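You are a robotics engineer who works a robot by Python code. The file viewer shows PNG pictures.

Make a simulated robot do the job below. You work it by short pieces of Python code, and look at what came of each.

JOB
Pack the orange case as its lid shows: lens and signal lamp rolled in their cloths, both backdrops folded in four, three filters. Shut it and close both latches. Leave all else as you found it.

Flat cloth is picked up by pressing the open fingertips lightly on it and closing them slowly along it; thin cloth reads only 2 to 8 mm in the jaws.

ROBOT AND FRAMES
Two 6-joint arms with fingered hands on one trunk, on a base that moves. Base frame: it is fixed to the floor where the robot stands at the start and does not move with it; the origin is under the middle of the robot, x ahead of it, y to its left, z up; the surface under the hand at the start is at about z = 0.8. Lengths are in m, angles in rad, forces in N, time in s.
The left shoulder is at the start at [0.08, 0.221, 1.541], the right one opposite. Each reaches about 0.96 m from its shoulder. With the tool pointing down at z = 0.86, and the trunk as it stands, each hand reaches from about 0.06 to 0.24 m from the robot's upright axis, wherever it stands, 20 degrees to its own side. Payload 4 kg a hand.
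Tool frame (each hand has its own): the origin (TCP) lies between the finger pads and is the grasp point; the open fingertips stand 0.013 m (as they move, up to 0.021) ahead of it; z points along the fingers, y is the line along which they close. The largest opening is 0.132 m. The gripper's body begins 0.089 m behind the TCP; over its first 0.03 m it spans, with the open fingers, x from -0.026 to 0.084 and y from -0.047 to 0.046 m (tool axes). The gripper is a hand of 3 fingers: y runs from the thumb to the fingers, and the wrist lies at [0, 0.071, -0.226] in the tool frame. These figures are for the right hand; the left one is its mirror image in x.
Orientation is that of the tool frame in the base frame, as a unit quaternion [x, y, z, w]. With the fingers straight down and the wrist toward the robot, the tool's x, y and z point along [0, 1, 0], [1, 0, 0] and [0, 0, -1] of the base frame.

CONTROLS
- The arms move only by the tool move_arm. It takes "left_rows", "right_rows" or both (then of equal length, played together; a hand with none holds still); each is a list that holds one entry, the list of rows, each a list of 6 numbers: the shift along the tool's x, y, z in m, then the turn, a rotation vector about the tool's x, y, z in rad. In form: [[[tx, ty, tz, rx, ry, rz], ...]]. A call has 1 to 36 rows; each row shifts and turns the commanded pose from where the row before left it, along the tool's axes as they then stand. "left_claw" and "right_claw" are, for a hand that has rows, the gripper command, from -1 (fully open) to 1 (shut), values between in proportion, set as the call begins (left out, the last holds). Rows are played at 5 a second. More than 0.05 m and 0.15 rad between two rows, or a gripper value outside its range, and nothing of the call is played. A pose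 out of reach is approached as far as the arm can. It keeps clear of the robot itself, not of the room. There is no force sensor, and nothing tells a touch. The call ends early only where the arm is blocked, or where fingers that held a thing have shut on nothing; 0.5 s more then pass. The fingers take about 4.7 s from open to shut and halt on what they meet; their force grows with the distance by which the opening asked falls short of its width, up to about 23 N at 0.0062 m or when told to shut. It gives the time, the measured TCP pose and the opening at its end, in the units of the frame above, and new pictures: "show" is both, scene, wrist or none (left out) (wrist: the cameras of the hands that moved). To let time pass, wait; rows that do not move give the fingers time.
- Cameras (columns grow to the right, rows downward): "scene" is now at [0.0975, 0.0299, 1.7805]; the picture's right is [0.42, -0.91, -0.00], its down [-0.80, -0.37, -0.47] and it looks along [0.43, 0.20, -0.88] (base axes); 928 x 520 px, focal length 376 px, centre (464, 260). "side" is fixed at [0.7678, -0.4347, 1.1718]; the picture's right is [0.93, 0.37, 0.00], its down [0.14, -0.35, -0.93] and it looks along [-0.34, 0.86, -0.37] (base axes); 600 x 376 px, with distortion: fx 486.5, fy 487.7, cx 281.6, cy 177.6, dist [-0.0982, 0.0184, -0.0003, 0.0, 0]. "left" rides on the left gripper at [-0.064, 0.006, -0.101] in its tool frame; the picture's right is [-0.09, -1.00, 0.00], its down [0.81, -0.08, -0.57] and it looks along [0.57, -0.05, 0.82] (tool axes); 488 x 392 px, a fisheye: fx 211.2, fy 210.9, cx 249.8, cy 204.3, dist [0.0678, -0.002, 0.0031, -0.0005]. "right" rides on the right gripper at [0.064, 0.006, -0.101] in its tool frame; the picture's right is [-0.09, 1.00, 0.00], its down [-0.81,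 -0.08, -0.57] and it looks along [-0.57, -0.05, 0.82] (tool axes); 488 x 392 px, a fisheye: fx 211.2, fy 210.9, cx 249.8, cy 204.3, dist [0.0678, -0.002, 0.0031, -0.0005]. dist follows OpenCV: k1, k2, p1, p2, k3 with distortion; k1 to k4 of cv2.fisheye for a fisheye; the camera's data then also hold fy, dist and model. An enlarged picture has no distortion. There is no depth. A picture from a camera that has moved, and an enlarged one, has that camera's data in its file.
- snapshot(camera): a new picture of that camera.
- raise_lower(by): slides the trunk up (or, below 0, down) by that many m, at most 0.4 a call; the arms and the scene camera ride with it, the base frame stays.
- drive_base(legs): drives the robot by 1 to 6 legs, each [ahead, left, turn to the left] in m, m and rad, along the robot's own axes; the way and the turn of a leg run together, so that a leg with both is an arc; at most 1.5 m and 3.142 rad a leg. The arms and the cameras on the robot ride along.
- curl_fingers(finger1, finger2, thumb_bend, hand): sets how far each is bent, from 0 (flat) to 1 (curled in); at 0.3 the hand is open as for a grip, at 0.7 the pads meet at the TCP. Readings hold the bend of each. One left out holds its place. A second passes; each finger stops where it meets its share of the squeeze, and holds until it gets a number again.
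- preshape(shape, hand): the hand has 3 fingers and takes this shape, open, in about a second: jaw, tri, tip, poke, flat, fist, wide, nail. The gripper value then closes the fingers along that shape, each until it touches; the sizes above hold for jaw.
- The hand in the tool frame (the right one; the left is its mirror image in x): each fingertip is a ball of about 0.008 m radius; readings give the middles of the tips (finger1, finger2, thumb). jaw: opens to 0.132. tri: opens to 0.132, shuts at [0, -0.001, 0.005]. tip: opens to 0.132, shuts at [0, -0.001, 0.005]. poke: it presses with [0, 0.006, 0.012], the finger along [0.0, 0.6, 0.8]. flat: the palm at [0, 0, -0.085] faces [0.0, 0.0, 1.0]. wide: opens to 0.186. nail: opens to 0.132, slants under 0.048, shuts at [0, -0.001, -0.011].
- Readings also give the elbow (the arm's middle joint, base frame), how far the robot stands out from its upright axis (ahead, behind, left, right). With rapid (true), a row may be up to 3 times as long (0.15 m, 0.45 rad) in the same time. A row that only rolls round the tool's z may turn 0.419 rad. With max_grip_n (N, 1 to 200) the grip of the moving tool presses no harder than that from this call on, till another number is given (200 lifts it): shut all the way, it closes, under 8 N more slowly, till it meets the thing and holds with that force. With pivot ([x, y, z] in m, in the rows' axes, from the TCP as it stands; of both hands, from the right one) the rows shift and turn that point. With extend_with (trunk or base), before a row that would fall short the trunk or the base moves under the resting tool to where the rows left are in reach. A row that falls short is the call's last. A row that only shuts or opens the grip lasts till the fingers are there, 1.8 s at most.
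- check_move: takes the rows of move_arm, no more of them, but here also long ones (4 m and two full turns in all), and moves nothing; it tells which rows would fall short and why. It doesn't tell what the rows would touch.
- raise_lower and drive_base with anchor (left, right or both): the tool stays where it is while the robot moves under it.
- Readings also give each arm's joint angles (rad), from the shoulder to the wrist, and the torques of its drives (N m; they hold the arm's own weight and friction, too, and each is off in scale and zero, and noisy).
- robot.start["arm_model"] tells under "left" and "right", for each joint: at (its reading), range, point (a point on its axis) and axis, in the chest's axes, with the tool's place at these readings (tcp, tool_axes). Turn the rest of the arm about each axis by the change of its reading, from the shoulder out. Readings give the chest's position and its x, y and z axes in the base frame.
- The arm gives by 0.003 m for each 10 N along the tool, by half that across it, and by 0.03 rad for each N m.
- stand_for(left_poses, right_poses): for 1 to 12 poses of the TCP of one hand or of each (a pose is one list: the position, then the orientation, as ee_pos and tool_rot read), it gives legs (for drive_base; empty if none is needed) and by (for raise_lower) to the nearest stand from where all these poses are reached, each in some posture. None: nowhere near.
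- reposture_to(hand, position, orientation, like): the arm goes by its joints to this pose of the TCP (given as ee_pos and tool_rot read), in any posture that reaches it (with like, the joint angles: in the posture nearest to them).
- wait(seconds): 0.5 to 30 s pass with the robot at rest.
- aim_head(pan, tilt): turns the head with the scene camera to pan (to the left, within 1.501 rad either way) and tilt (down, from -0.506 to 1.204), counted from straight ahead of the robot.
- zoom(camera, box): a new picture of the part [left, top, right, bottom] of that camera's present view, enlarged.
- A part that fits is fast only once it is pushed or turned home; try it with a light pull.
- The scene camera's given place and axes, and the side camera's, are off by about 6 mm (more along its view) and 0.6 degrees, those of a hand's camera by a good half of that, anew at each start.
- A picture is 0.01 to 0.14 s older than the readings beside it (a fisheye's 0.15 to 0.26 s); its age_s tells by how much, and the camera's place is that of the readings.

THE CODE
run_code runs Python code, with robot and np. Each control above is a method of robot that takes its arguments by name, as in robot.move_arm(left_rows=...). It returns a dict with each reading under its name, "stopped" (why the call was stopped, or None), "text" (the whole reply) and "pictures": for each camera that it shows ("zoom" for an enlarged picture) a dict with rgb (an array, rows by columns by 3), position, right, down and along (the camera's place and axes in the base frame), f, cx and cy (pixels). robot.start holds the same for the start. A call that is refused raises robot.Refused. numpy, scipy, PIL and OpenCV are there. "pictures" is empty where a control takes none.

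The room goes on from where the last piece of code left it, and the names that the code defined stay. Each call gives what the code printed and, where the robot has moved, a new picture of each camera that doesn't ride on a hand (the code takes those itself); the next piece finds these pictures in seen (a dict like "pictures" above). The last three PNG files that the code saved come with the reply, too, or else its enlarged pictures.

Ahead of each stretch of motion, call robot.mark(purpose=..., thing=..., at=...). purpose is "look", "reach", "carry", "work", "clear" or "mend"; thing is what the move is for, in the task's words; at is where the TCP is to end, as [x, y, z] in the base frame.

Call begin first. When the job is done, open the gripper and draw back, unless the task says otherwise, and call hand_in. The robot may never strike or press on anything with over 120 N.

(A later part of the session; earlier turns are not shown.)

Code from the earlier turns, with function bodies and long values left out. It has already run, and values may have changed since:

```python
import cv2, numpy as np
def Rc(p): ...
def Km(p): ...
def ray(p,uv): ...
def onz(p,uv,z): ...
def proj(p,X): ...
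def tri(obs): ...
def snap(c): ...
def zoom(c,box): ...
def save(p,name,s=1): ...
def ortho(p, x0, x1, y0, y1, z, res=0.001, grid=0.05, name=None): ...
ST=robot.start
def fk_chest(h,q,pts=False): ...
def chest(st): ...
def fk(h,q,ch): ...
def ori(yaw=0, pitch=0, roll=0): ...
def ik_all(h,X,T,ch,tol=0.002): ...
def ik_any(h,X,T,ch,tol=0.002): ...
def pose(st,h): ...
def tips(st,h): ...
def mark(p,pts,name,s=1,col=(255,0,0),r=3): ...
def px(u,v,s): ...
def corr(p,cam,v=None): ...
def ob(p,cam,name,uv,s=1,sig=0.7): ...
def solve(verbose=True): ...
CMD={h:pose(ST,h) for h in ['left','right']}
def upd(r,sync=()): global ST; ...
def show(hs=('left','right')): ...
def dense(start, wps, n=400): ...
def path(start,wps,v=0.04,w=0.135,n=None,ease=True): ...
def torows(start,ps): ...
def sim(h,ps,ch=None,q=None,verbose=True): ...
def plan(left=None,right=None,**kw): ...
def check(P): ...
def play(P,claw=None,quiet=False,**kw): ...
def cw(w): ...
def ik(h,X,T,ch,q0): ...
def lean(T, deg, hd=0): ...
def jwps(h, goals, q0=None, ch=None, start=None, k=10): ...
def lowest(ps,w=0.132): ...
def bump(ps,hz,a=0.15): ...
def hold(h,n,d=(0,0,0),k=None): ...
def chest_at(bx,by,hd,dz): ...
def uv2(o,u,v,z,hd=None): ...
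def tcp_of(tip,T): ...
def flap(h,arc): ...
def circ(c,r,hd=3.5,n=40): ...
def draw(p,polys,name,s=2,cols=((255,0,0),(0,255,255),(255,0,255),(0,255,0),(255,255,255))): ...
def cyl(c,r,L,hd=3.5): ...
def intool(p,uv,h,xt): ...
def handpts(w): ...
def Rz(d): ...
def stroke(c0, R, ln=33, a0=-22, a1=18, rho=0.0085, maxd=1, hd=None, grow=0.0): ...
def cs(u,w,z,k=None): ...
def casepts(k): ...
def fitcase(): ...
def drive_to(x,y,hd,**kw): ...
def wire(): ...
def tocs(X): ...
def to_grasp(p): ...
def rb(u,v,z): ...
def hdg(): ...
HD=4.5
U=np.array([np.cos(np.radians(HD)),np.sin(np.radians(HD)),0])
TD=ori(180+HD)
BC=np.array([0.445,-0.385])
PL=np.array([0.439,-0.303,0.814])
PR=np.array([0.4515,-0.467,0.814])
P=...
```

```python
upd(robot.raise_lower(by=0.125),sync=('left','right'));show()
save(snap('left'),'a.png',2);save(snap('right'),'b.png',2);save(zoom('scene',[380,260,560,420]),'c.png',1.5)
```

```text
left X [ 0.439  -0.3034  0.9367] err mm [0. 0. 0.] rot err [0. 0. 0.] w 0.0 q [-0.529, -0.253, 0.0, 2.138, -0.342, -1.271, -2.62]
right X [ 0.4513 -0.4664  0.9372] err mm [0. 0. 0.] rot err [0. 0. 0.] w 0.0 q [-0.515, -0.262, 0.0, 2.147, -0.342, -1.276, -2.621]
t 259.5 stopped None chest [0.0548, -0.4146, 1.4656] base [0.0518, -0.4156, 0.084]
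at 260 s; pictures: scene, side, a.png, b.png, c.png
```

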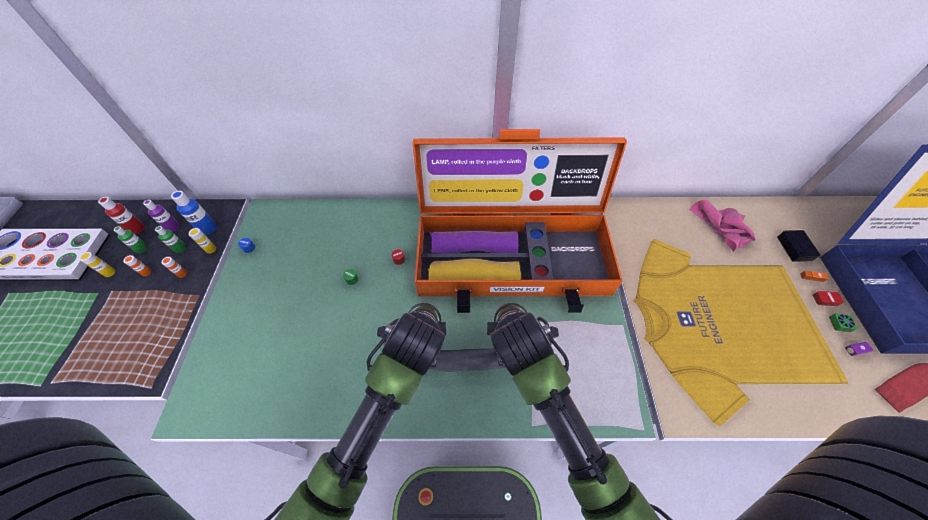

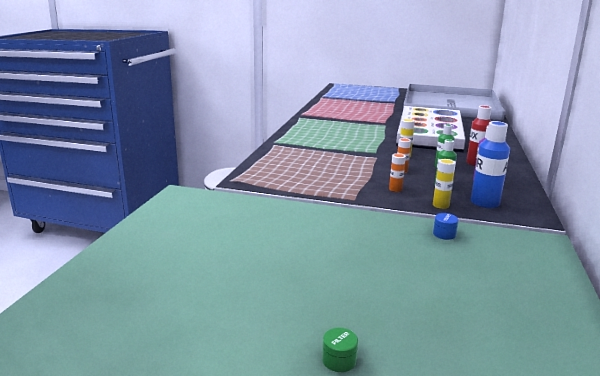

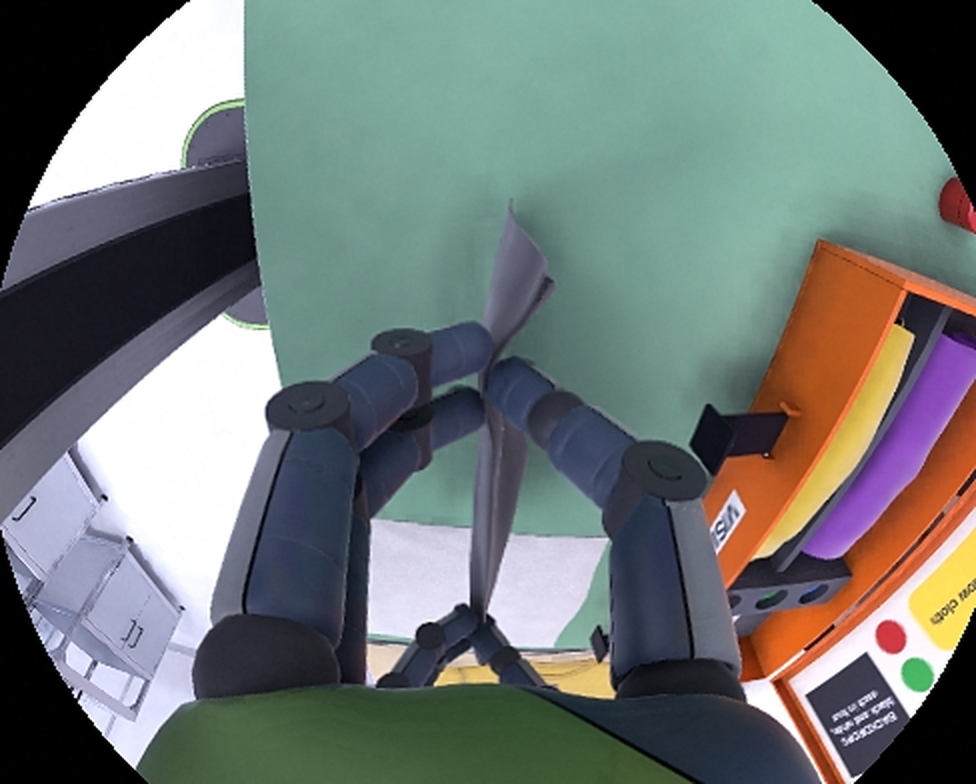

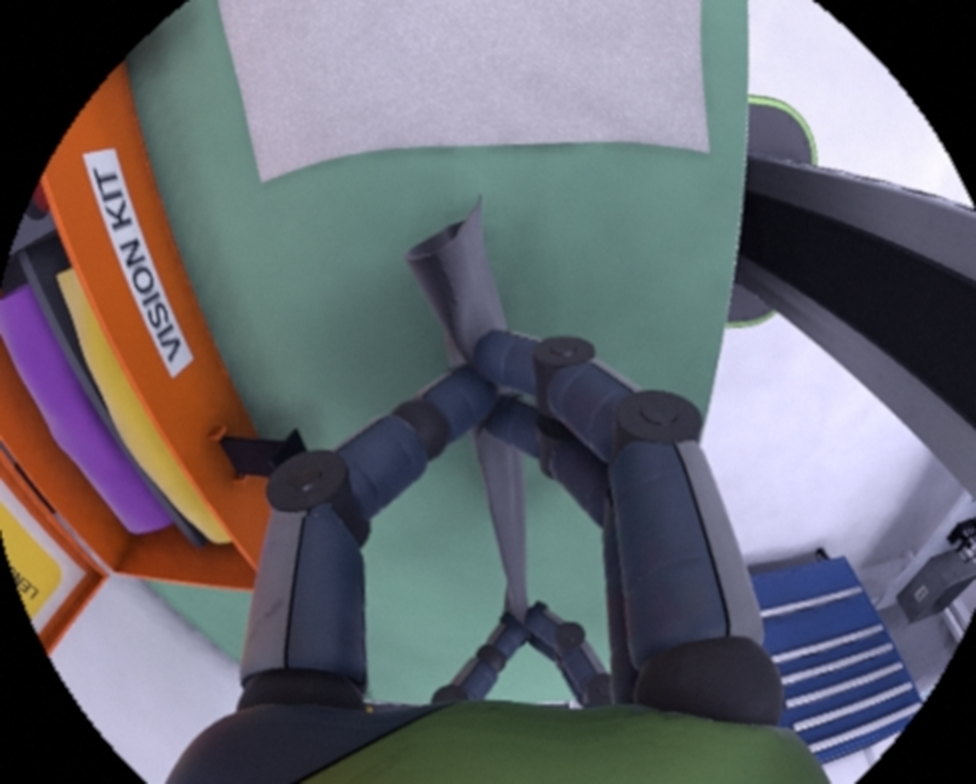

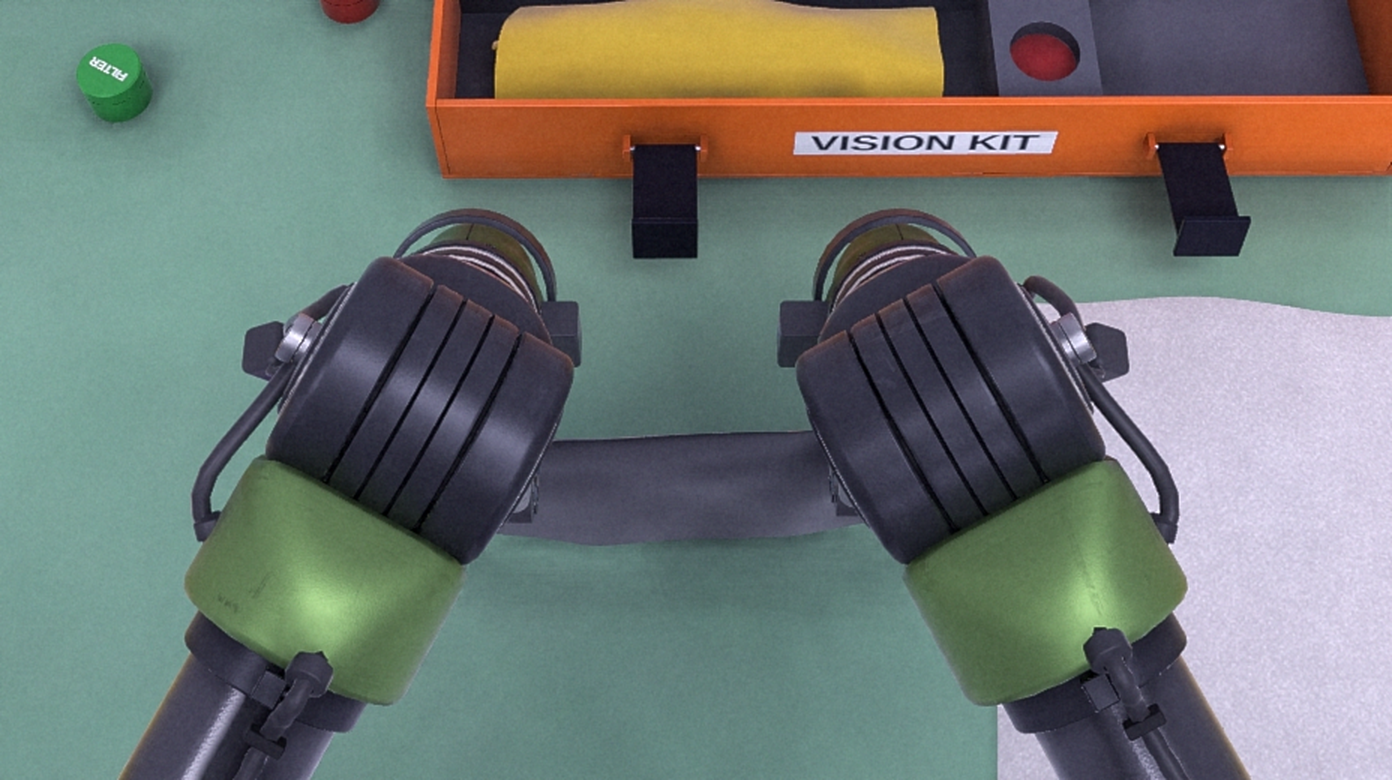

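```python
Zc=corr(zoom('scene',[380,260,560,420]),'scene');o,d=ray(Zc,px(680,541,1.5));Xb=o+d*(np.dot(np.r_[BC,0]-o,U)/np.dot(d,U));print('bottom',Xb)
def laydown(h,back):
    X,T=CMD[h];w=[]
    for du,z,ln in [(-back*0.55,0.934,0),(-back,0.925,0),(-back+0.022,0.905,-3),(-back+0.052,0.884,-10),(-back+0.088,0.859,-20),(-back+0.122,0.836,-30),(-back+0.141,0.822,-35)]:
        Tn=lean(T,ln,HD);t=X+U*du;t[2]=z;w.append((tcp_of(t,Tn),Tn))
    return w
W={h:laydown(h,0.095) for h in ['left','right']}
P={}
for h in W:
    a=path(CMD[h],W[h][:2],n=7);P[h]=a+[a[-1]]+path(a[-1],W[h][2:],n=14)
check(P)
play(P)
save(snap('left'),'a.png',2);save(snap('right'),'b.png',2);save(zoom('scene',[380,290,560,450]),'c.png',1.5)
```

```text
bottom [ 0.4447 -0.3818  0.8033]
left 22 rows; max err 0.0000 at 20 
 qmin [-0.75 -0.47  0.    1.29 -0.47 -1.44 -2.83] qmax [-0.31  0.22  0.    2.27 -0.02 -1.26 -2.38] 
 qend [-0.31  0.22  0.    1.29 -0.02 -1.43 -2.83] lowest elbow [ 0.11 -0.19  1.09]
right 22 rows; max err 0.0000 at 20 
 qmin [-0.74 -0.48  0.    1.3  -0.47 -1.44 -2.83] qmax [-0.3   0.22  0.    2.27 -0.03 -1.27 -2.38] 
 qend [-0.3   0.22  0.    1.3  -0.03 -1.44 -2.83] lowest elbow [ 0.15 -0.63  1.09]
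every row is in reach
left fingertips at the last pose, as now bent (base frame): [[0.477, -0.288, 0.827], [0.478, -0.312, 0.827], [0.49, -0.299, 0.819]]
right fingertips at the last pose, as now bent (base frame): [[0.497, -0.476, 0.824], [0.495, -0.452, 0.824], [0.505, -0.464, 0.819]]
left X [ 0.4873 -0.299   0.8275] err mm [-0.4  0.6  1.4] rot err [ 0.001 -0.001  0.001] w 0.0 q [-0.318, 0.208, 0.0, 1.321, -0.026, -1.442, -2.826]
right X [ 0.5001 -0.4626  0.8275] err mm [ 0.1 -0.   1.4] rot err [ 0.005 -0.004  0.001] w 0.0 q [-0.302, 0.195, 0.0, 1.335, -0.026, -1.445, -2.831]
t 270.0 stopped None chest [0.0562, -0.4146, 1.4655] base [0.0518, -0.4156, 0.084]
at 270 s; pictures: scene, side, a.png, b.png, c.png
```

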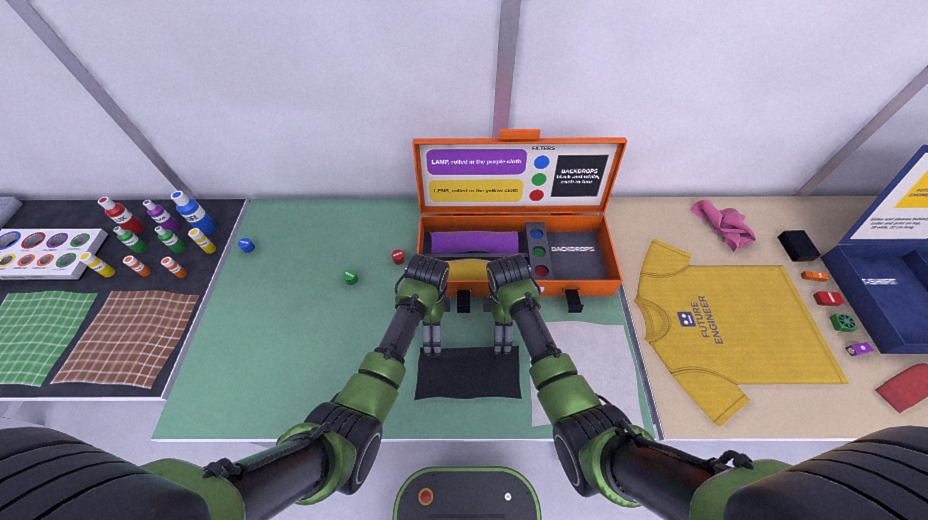

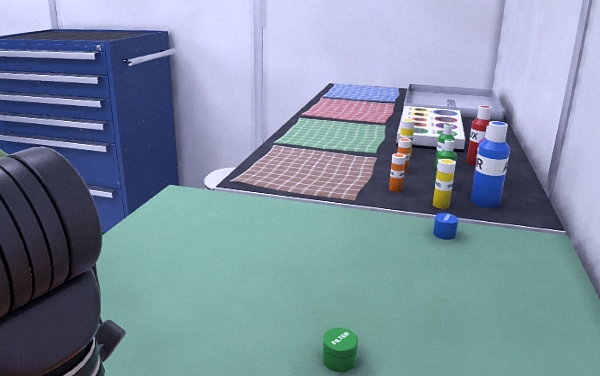

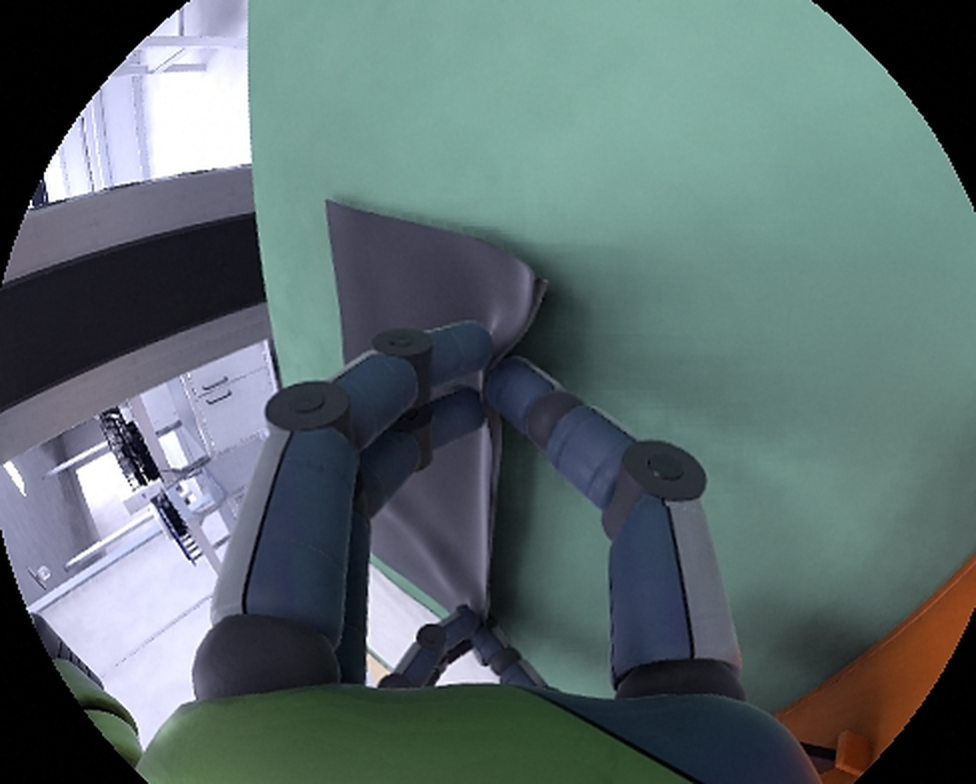

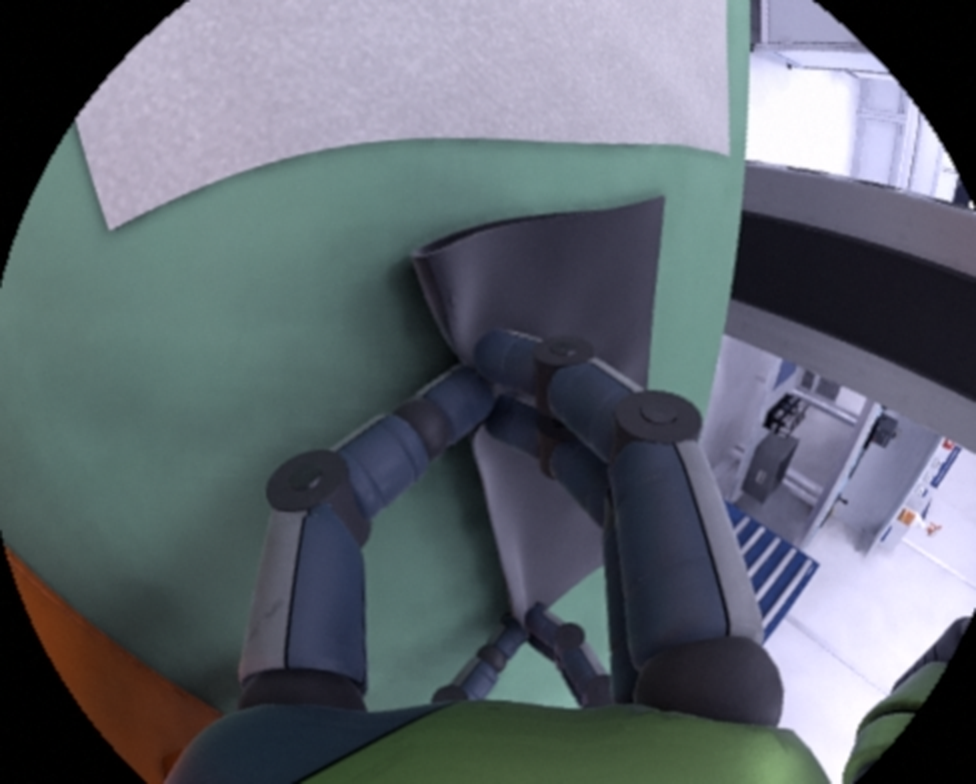

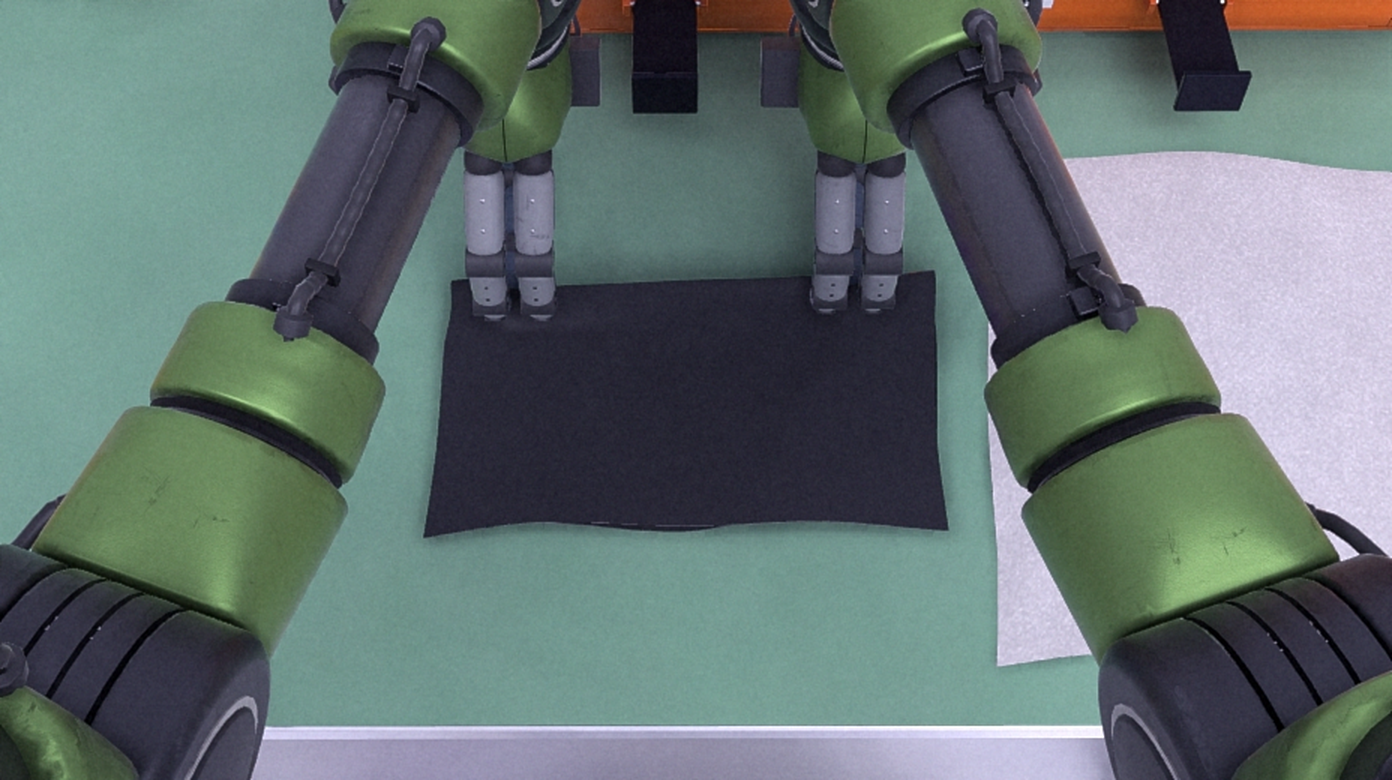

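```python
import inspect
p=snap('scene'); save(p,'s.png',1.5)
print(pose(ST,'left'),pose(ST,'right'))
```

```text
(array([ 0.4873, -0.299 ,  0.8275]), array([[ 0.0804, -0.8173, -0.5705],
       [-0.9968, -0.0652, -0.0472],
       [ 0.0014,  0.5725, -0.8199]])) (array([ 0.5001, -0.4626,  0.8275]), array([[ 0.0787, -0.8173, -0.5708],
       [-0.9969, -0.0669, -0.0418],
       [-0.004 ,  0.5723, -0.82  ]]))
at 270 s; pictures: s.png
```

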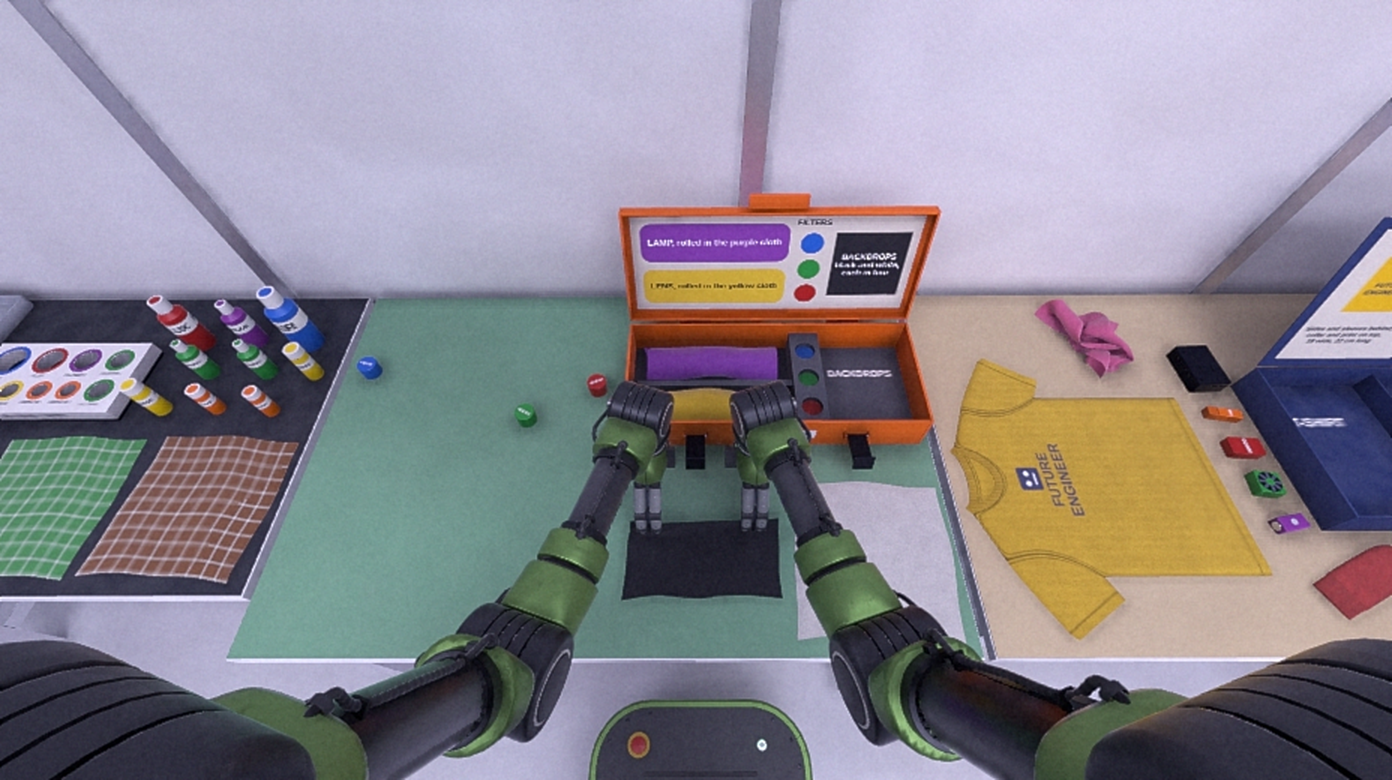

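```python
show()
print(tips(ST,'left'),tips(ST,'right'))
pl=snap('left');save(pl,'l.png',2)
pr=snap('right');save(pr,'r.png',2)
z=zoom('scene',[380,280,560,420]);save(z,'z.png',1)
```

```text
left X [ 0.4873 -0.299   0.8275] err mm [-0.4  0.6  1.4] rot err [ 0.001 -0.001  0.001] w 0.0 q [-0.318, 0.208, 0.0, 1.321, -0.026, -1.442, -2.826]
right X [ 0.5001 -0.4626  0.8275] err mm [ 0.1 -0.   1.4] rot err [ 0.005 -0.004  0.001] w 0.0 q [-0.302, 0.195, 0.0, 1.335, -0.026, -1.445, -2.831]
t 270.0 stopped None chest [0.0562, -0.4146, 1.4655] base [0.0518, -0.4156, 0.084]
[[ 0.4753 -0.2876  0.828 ]
 [ 0.478  -0.3115  0.8277]
 [ 0.4896 -0.2992  0.8202]] [[ 0.4965 -0.4748  0.8241]
 [ 0.494  -0.4516  0.824 ]
 [ 0.5044 -0.4618  0.8202]]
at 270 s; pictures: l.png, r.png, z.png
```

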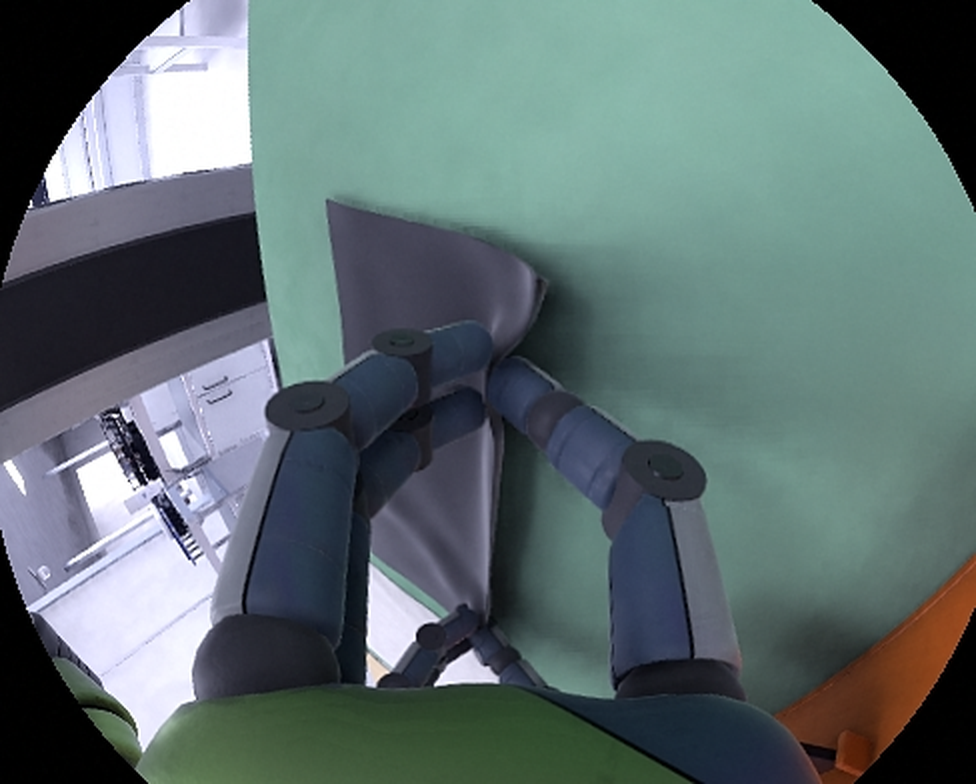

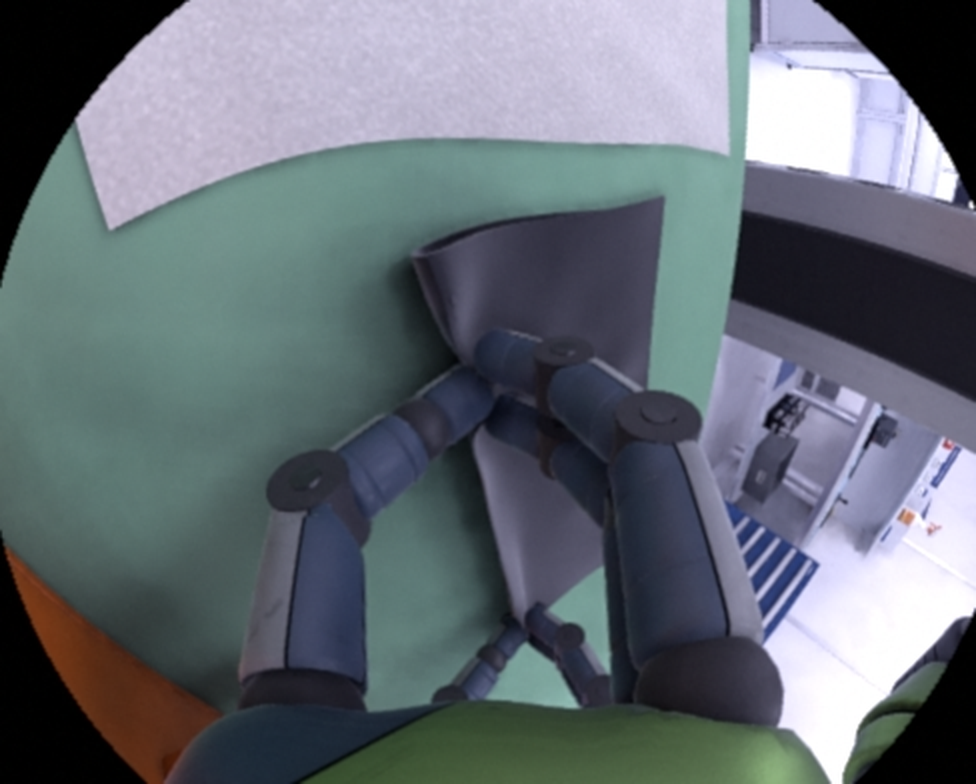

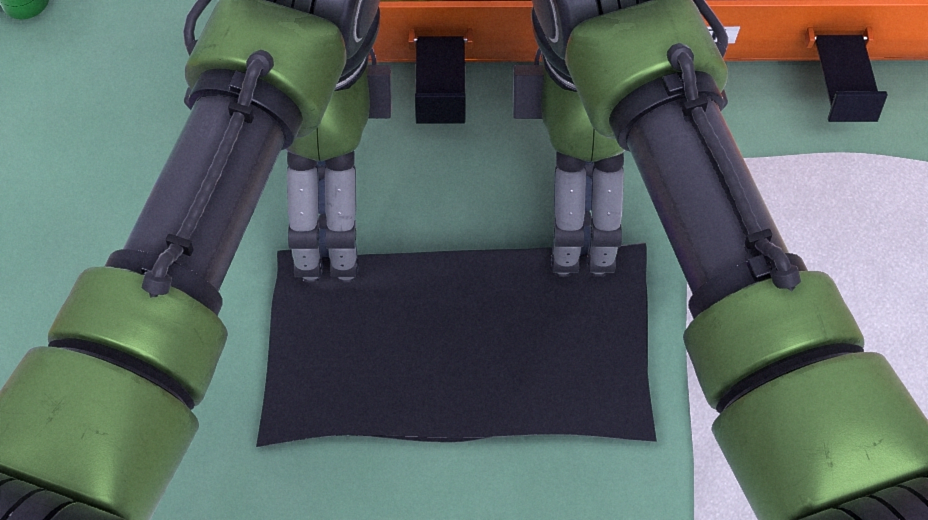

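```python
for h,yaw in (('right',94.5),('left',274.5)):
    for dz in (-0.075,-0.1,-0.125,-0.15,-0.2):
        ch=chest_at(0.0518,-0.4156,4.8,dz)
        q=np.array(ST[h+'_joint angles']);q[6]+=1.3
        q,e=ik(h,np.array([0.44,-0.385,0.814]),ori(yaw),ch,q)
        print(h,dz,round(e,4),q.round(2))
for h in('left','right'):
    print([ (j['range']) for j in robot.start['arm_model'][h]['joints']] if 'joints' in robot.start['arm_model'][h] else robot.start['arm_model'][h].keys())
```

```text
right -0.075 0.0 [-0.76  0.13  0.    1.37 -0.53 -1.97 -0.9 ]
right -0.1 0.0066 [-0.75  0.11  0.    1.46 -0.54 -2.01 -0.95]
right -0.125 0.0194 [-0.74  0.08  0.    1.56 -0.56 -2.01 -1.  ]
right -0.15 0.0315 [-0.73  0.05  0.    1.66 -0.57 -2.01 -1.05]
right -0.2 0.054 [-0.72  0.    0.    1.84 -0.6  -2.01 -1.14]
left -0.075 0.0 [-0.75  0.13  0.    1.37 -0.53 -1.97 -0.92]
left -0.1 0.0052 [-0.75  0.11  0.    1.47 -0.55 -2.01 -0.96]
left -0.125 0.018 [-0.74  0.08  0.    1.57 -0.56 -2.01 -1.01]
left -0.15 0.0301 [-0.73  0.05  0.    1.66 -0.57 -2.01 -1.06]
left -0.2 0.0526 [-0.72  0.    0.    1.84 -0.6  -2.01 -1.15]
dict_keys(['at', 'range', 'point', 'axis', 'slides', 'tcp', 'tool_axes'])
dict_keys(['at', 'range', 'point', 'axis', 'slides', 'tcp', 'tool_axes'])
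at 270 s; pictures: none, as the robot has not moved
```

```python
def release_wps(h):
    X,T=CMD[h]
    return [(X+U*0.027+[0,0,0.02],T),(X+U*0.034+[0,0,0.05],lean(T,8,HD))]
C2=np.array([0.438,-0.386,0.875])
wl=release_wps('left');wr=release_wps('right')
wl+= [(np.array([0.50,-0.26,0.93]),lean(TD,-10,HD)),(rb(0.43,0.20,0.99),ori(184.8))]
wr+= [(np.array([0.505,-0.452,0.905]),lean(ori(170),-12,HD)),(np.array([0.465,-0.42,0.90]),ori(135)),(C2,ori(94.5))]
P=plan(left=wl,right=wr,v=0.03,w=0.14)
check(P)
```

```text
left 16 rows; max err 0.0109 at 15 
 qmin [-0.32 -0.21  0.    1.26 -0.14 -1.47 -3.  ] qmax [-0.11  0.27  0.    2.26 -0.02 -1.35 -2.83] 
 qend [-0.11 -0.21  0.    2.26 -0.11 -1.35 -3.  ] lowest elbow [ 0.12 -0.19  1.09]
right 16 rows; max err 0.0253 at 15 
 qmin [-0.74 -0.03  0.    1.28 -0.72 -2.01 -2.84] qmax [-0.29  0.26  0.    1.84 -0.03 -1.45 -1.03] 
 qend [-0.73  0.05  0.    1.63 -0.56 -2.01 -1.03] lowest elbow [ 0.17 -0.61  1.09]
left hand would fall short: row 15 (row 15: joint 6 at its end (1 is at the shoulder); short by 0.013 m and 0.017 rad; no clear posture reaches the last pose from here; it does with the base 0.1 m ahead and 0.0 to the left; it does with the tool turned by [-0.262, -0.017, 0.0] rad about the base axes; with extend_with the robot looks for a place from which the rows are in reach)
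right hand would fall short: row 14, 15, 16 (row 14: joint 5 at its end (1 is at the shoulder); short by 0.004 m and 0.052 rad; no clear posture reaches the last pose from here; it does with the base -0.071 m ahead and 0.071 to the left; it does with the tool turned by [0.262, 0.017, 0.0] rad about the base axes; with extend_with the robot looks for a place from which the rows are in reach)
left fingertips at the last pose, as now bent (base frame): [[0.454, -0.17, 0.985], [0.456, -0.193, 0.985], [0.47, -0.18, 0.
at 270 s; pictures: scene, side
```

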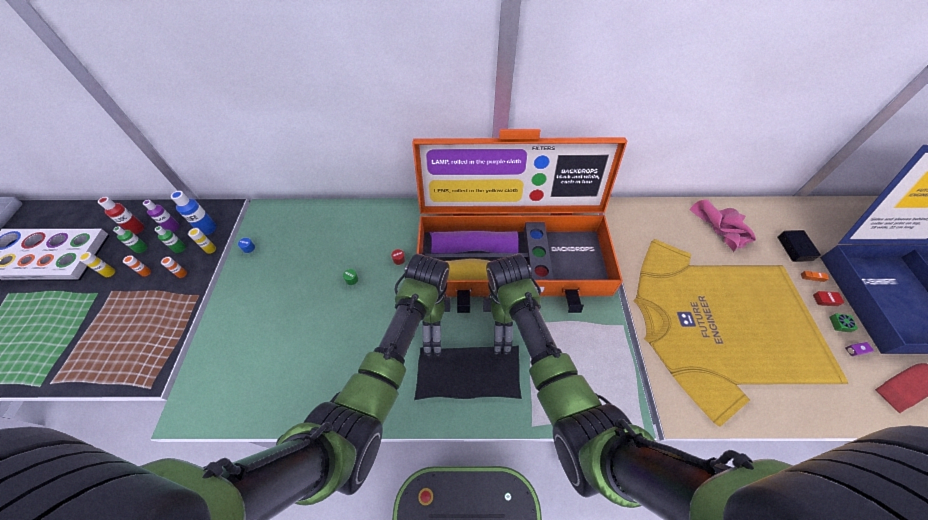

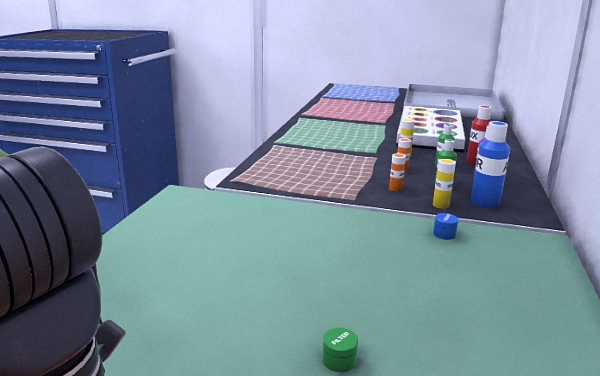

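```python
C2=np.array([0.438,-0.388,0.848])
wl=release_wps('left');wr=release_wps('right')
wl+= [(np.array([0.505,-0.265,0.93]),lean(ori(181),-10,HD)),(rb(0.44,0.19,0.99),ori(170))]
wr+= [(np.array([0.510,-0.455,0.892]),lean(ori(172),-13,HD)),(np.array([0.470,-0.42,0.878]),ori(135,2)),(C2,ori(94.5,6))]
P=plan(left=wl,right=wr,v=0.03,w=0.14)
for h in P: sim(h,P[h])
print(robot.check_move(**{h+'_rows':[torows(CMD[h],P[h][:36])] for h in P})['text'][:700])
```

```text
left 16 rows; max err 0.0506 at 15 
 qmin [-0.32 -0.21  0.    1.26 -0.16 -1.47 -3.  ] qmax [-0.22  0.28  0.    2.24 -0.02 -1.3  -2.83] 
 qend [-0.22 -0.21  0.    2.24 -0.16 -1.3  -3.  ] lowest elbow [ 0.11 -0.19  1.09]
right 16 rows; max err 0.0001 at 15 
 qmin [-0.71 -0.02  0.    1.28 -0.66 -2.01 -2.84] qmax [-0.29  0.26  0.    1.78 -0.03 -1.43 -0.98] 
 qend [-0.71  0.06  0.    1.58 -0.49 -2.01 -0.98] lowest elbow [ 0.17 -0.61  1.09]
left hand would fall short: row 11, 12, 13, 14, 15, 16 (row 11: joint 6 at its end (1 is at the shoulder); short by 0.007 m and 0.017 rad; another posture of the arm reaches the last pose; with extend_with the robot looks for a place from which the rows are in reach)
left fingertips at the last pose, as now bent (base frame): [[0.468, -0.177, 0.985], [0.463, -0.2, 0.985], [0.48, -0.191, 0.986]]
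right fingertips at the last pose, as now bent (base frame): [[0.427, -0.387, 0.844], [0.451, -0.385, 0.844], [0.44, -0.397, 0.844]]
at 270 s; pictures: scene, side
```

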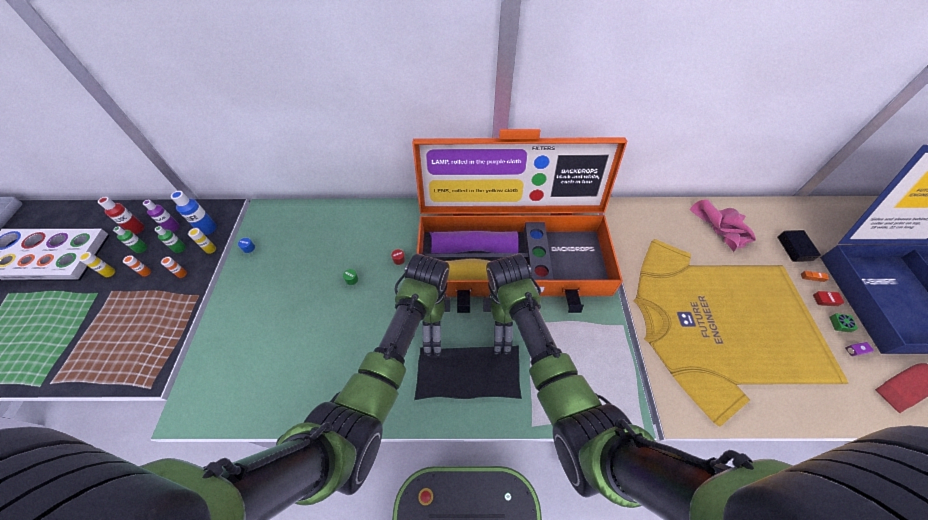

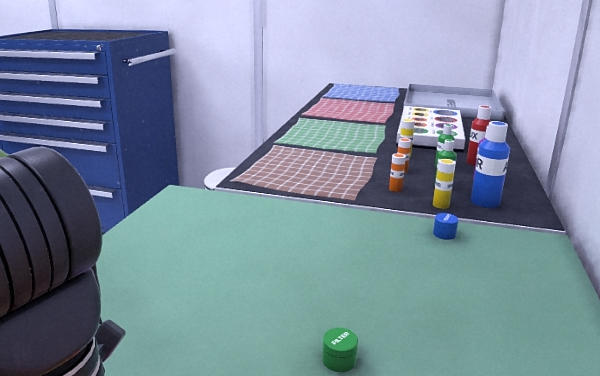

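```python
def mk():
    wl=release_wps('left');wr=release_wps('right')
    wl+= [(np.array([0.505,-0.265,0.915]),lean(ori(192),-12,HD)),(rb(0.44,0.205,0.95),ori(202))]
    wr+= [(np.array([0.510,-0.455,0.892]),lean(ori(172),-13,HD)),(np.array([0.470,-0.42,0.878]),ori(135,2)),(C2,ori(94.5,8))]
    return plan(left=wl,right=wr,v=0.03,w=0.14)
P=mk()
for h in P: sim(h,P[h])
t=robot.check_move(**{h+'_rows':[torows(CMD[h],P[h][:36])] for h in P})['text'];print(t[:400])
assert 'fall short' not in t or 'no row' in t.lower()
robot.mark(purpose='clear',thing='black backdrop',at=[0.53,-0.46,0.88])
play({h:hold(h,3) for h in('left','right')},claw=cw(0.024))
P=mk()
robot.mark(purpose='reach',thing='black backdrop',at=C2.tolist())
play({h:P[h][:5] for h in P},quiet=True)
play({h:P[h][5:] for h in P},claw={'left':cw(0.038),'right':cw(0.044)})
p=snap('scene');z=zoom('scene',[380,280,560,420]);save(z,'z.png',1)
pr=snap('right');save(pr,'r.png',2)
pl=snap('left');save(pl,'l.png',2)
```

```text
left 16 rows; max err 0.0000 at 5 
 qmin [-0.32 -0.2   0.    1.26 -0.28 -1.47 -2.85] qmax [-0.12  0.28  0.    2.13 -0.02 -1.29 -2.7 ] 
 qend [-0.12 -0.2   0.    2.13 -0.28 -1.29 -2.73] lowest elbow [ 0.11 -0.19  1.09]
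right 16 rows; max err 0.0000 at 14 
 qmin [-0.69 -0.02  0.    1.28 -0.66 -1.99 -2.84] qmax [-0.29  0.26  0.    1.78 -0.03 -1.43 -0.99] 
 qend [-0.69  0.05  0.    1.6  -0.46 -1.99 -0.99] lowest elbow [ 0.17 -0.61  1.09]
every row is in reach
left fingertips at the last pose, as now bent (base frame): [[0.46, -0.167, 0.945], [0.469, -0.189, 0.945], [0.479, -0.172, 0.946]]
right fingertips at the last pose, as now bent (base frame): [[0.427, -0.387, 0.844], [0.451, -0.385, 0.844], [0.44, -0.397, 0.844]]
left X [ 0.4891 -0.3     0.8258] err mm [ 1.4 -0.4 -0.3] rot err [ 0.001 -0.001  0.001] w 0.024 q [-0.319, 0.211, 0.0, 1.311, -0.028, -1.436, -2.824]
right X [ 0.5008 -0.4639  0.8266] err mm [ 0.8 -1.3  0.5] rot err [ 0.002 -0.004  0.002] w 0.0232 q [-0.3, 0.195, 0.0, 1.335, -0.026, -1.443, -2.833]
t 272.4 stopped None chest [0.057, -0.4146, 1.4655] base [0.0518, -0.4156, 0.084]
left X [ 0.4733 -0.174   0.9509] err mm [0.3 0.4 0.9] rot err [ 0.002 -0.001  0.   ] w 0.0376 q [-0.131, -0.211, 0.0, 2.145, -0.284, -1.29, -2.724]
right X [ 0.4391 -0.3891  0.8486] err mm [ 1.1 -1.1  0.6] rot err [-0.003 -0.006  0.001] w 0.0424 q [-0.693, 0.037, 0.0, 1.616, -0.466, -1.99, -0.99]
t 276.7 stopped None chest [0.0555, -0.4141, 1.4655] base [0.0518, -0.4156, 0.084]
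at 277 s; pictures: scene, side, z.png, r.png, l.png
```

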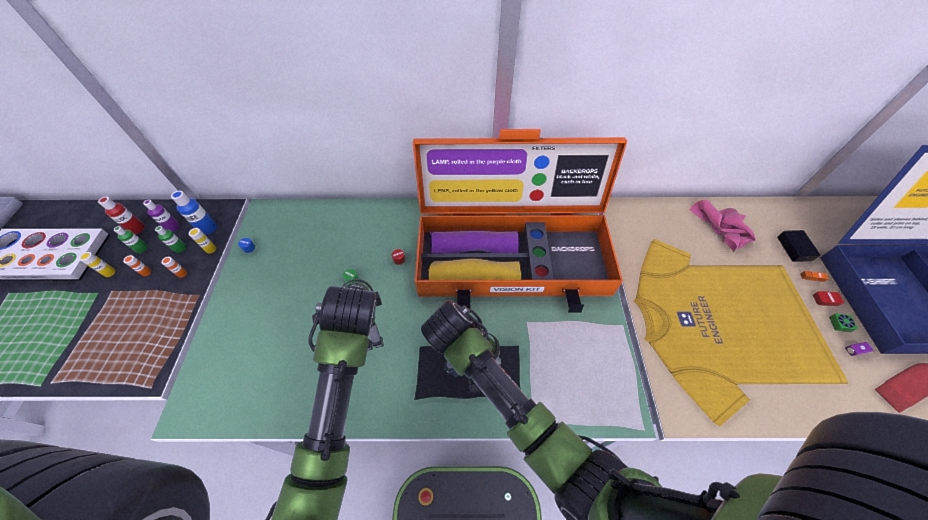

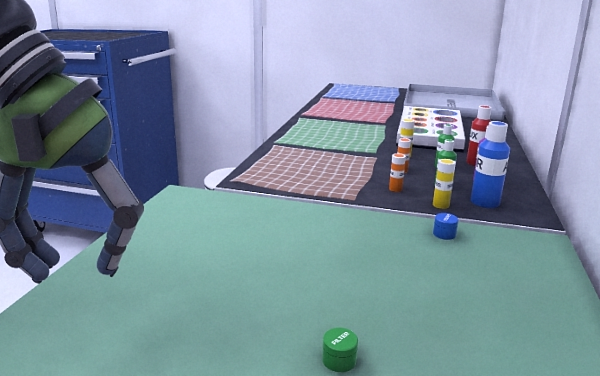

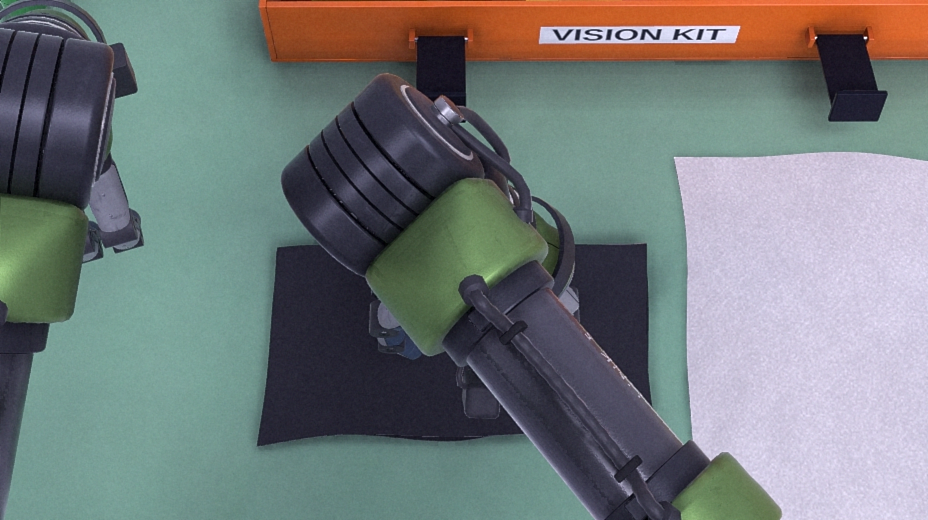

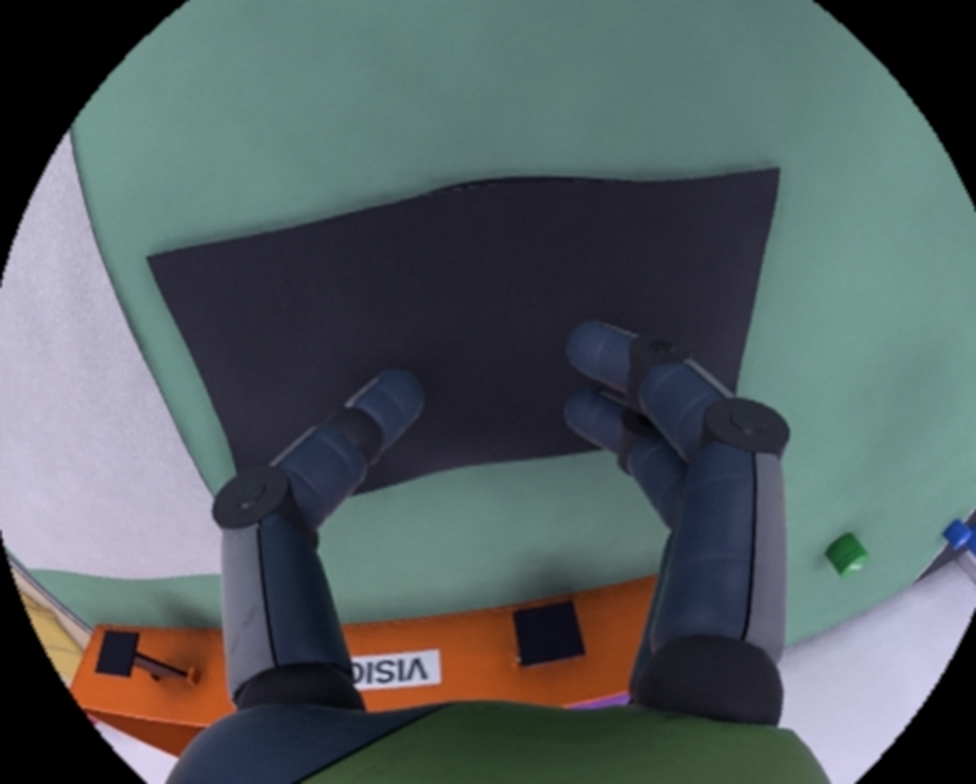

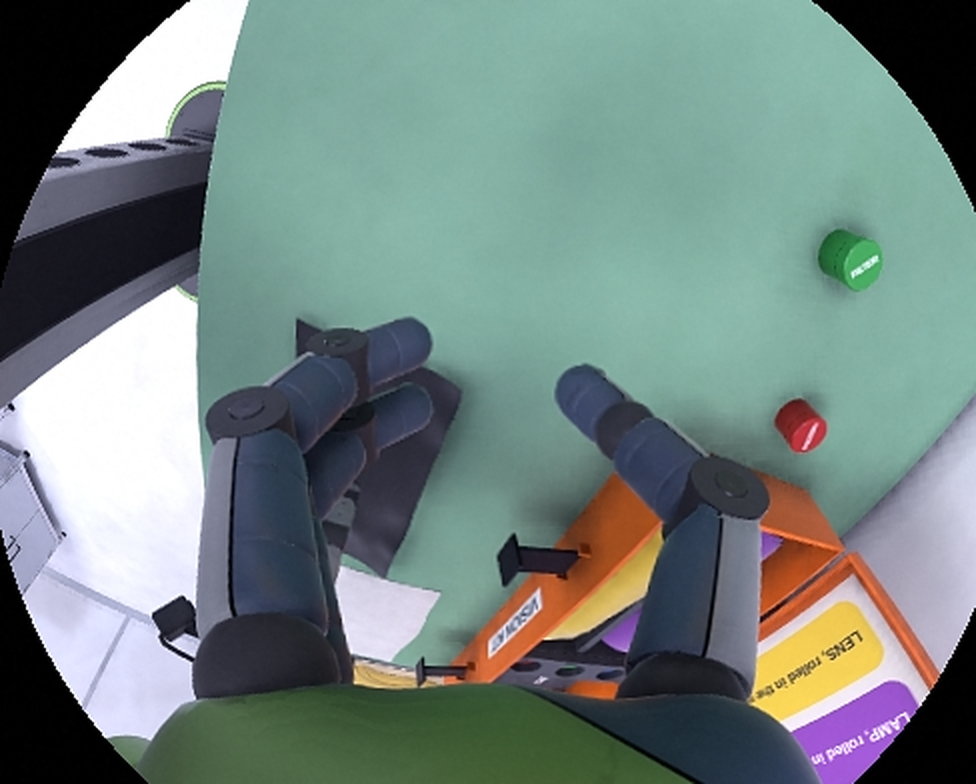

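```python
zc=corr(z,'scene');prc=corr(pr,'right');plc=corr(pl,'left')
for nm,uv in dict(nl=(258,445),nr=(656,440),fl=(277,247),fr=(647,244)).items():
    print(nm,onz(zc,uv,0.803),onz(zc,uv,0.815))
for nm,uv in dict(nl=(779,168),nr=(148,257)).items():
    print(nm,onz(prc,px(*uv,2),0.803))
o1=ortho(prc,0.33,0.56,-0.55,-0.22,0.803,0.0004,name='o.png')
zl=zoom('left',[130,140,250,300]);save(zl,'zl.png',1)
```

```text
nl [ 0.368  -0.2664  0.803 ] [ 0.3653 -0.2682  0.815 ]
nr [ 0.3916 -0.5137  0.803 ] [ 0.3886 -0.5123  0.815 ]
fl [ 0.4967 -0.2589  0.803 ] [ 0.4923 -0.2608  0.815 ]
fr [ 0.5193 -0.5077  0.803 ] [ 0.5146 -0.5064  0.815 ]
nl [ 0.3678 -0.2657  0.803 ]
nr [ 0.3911 -0.5137  0.803 ]
at 277 s; pictures: o.png, zl.png
```

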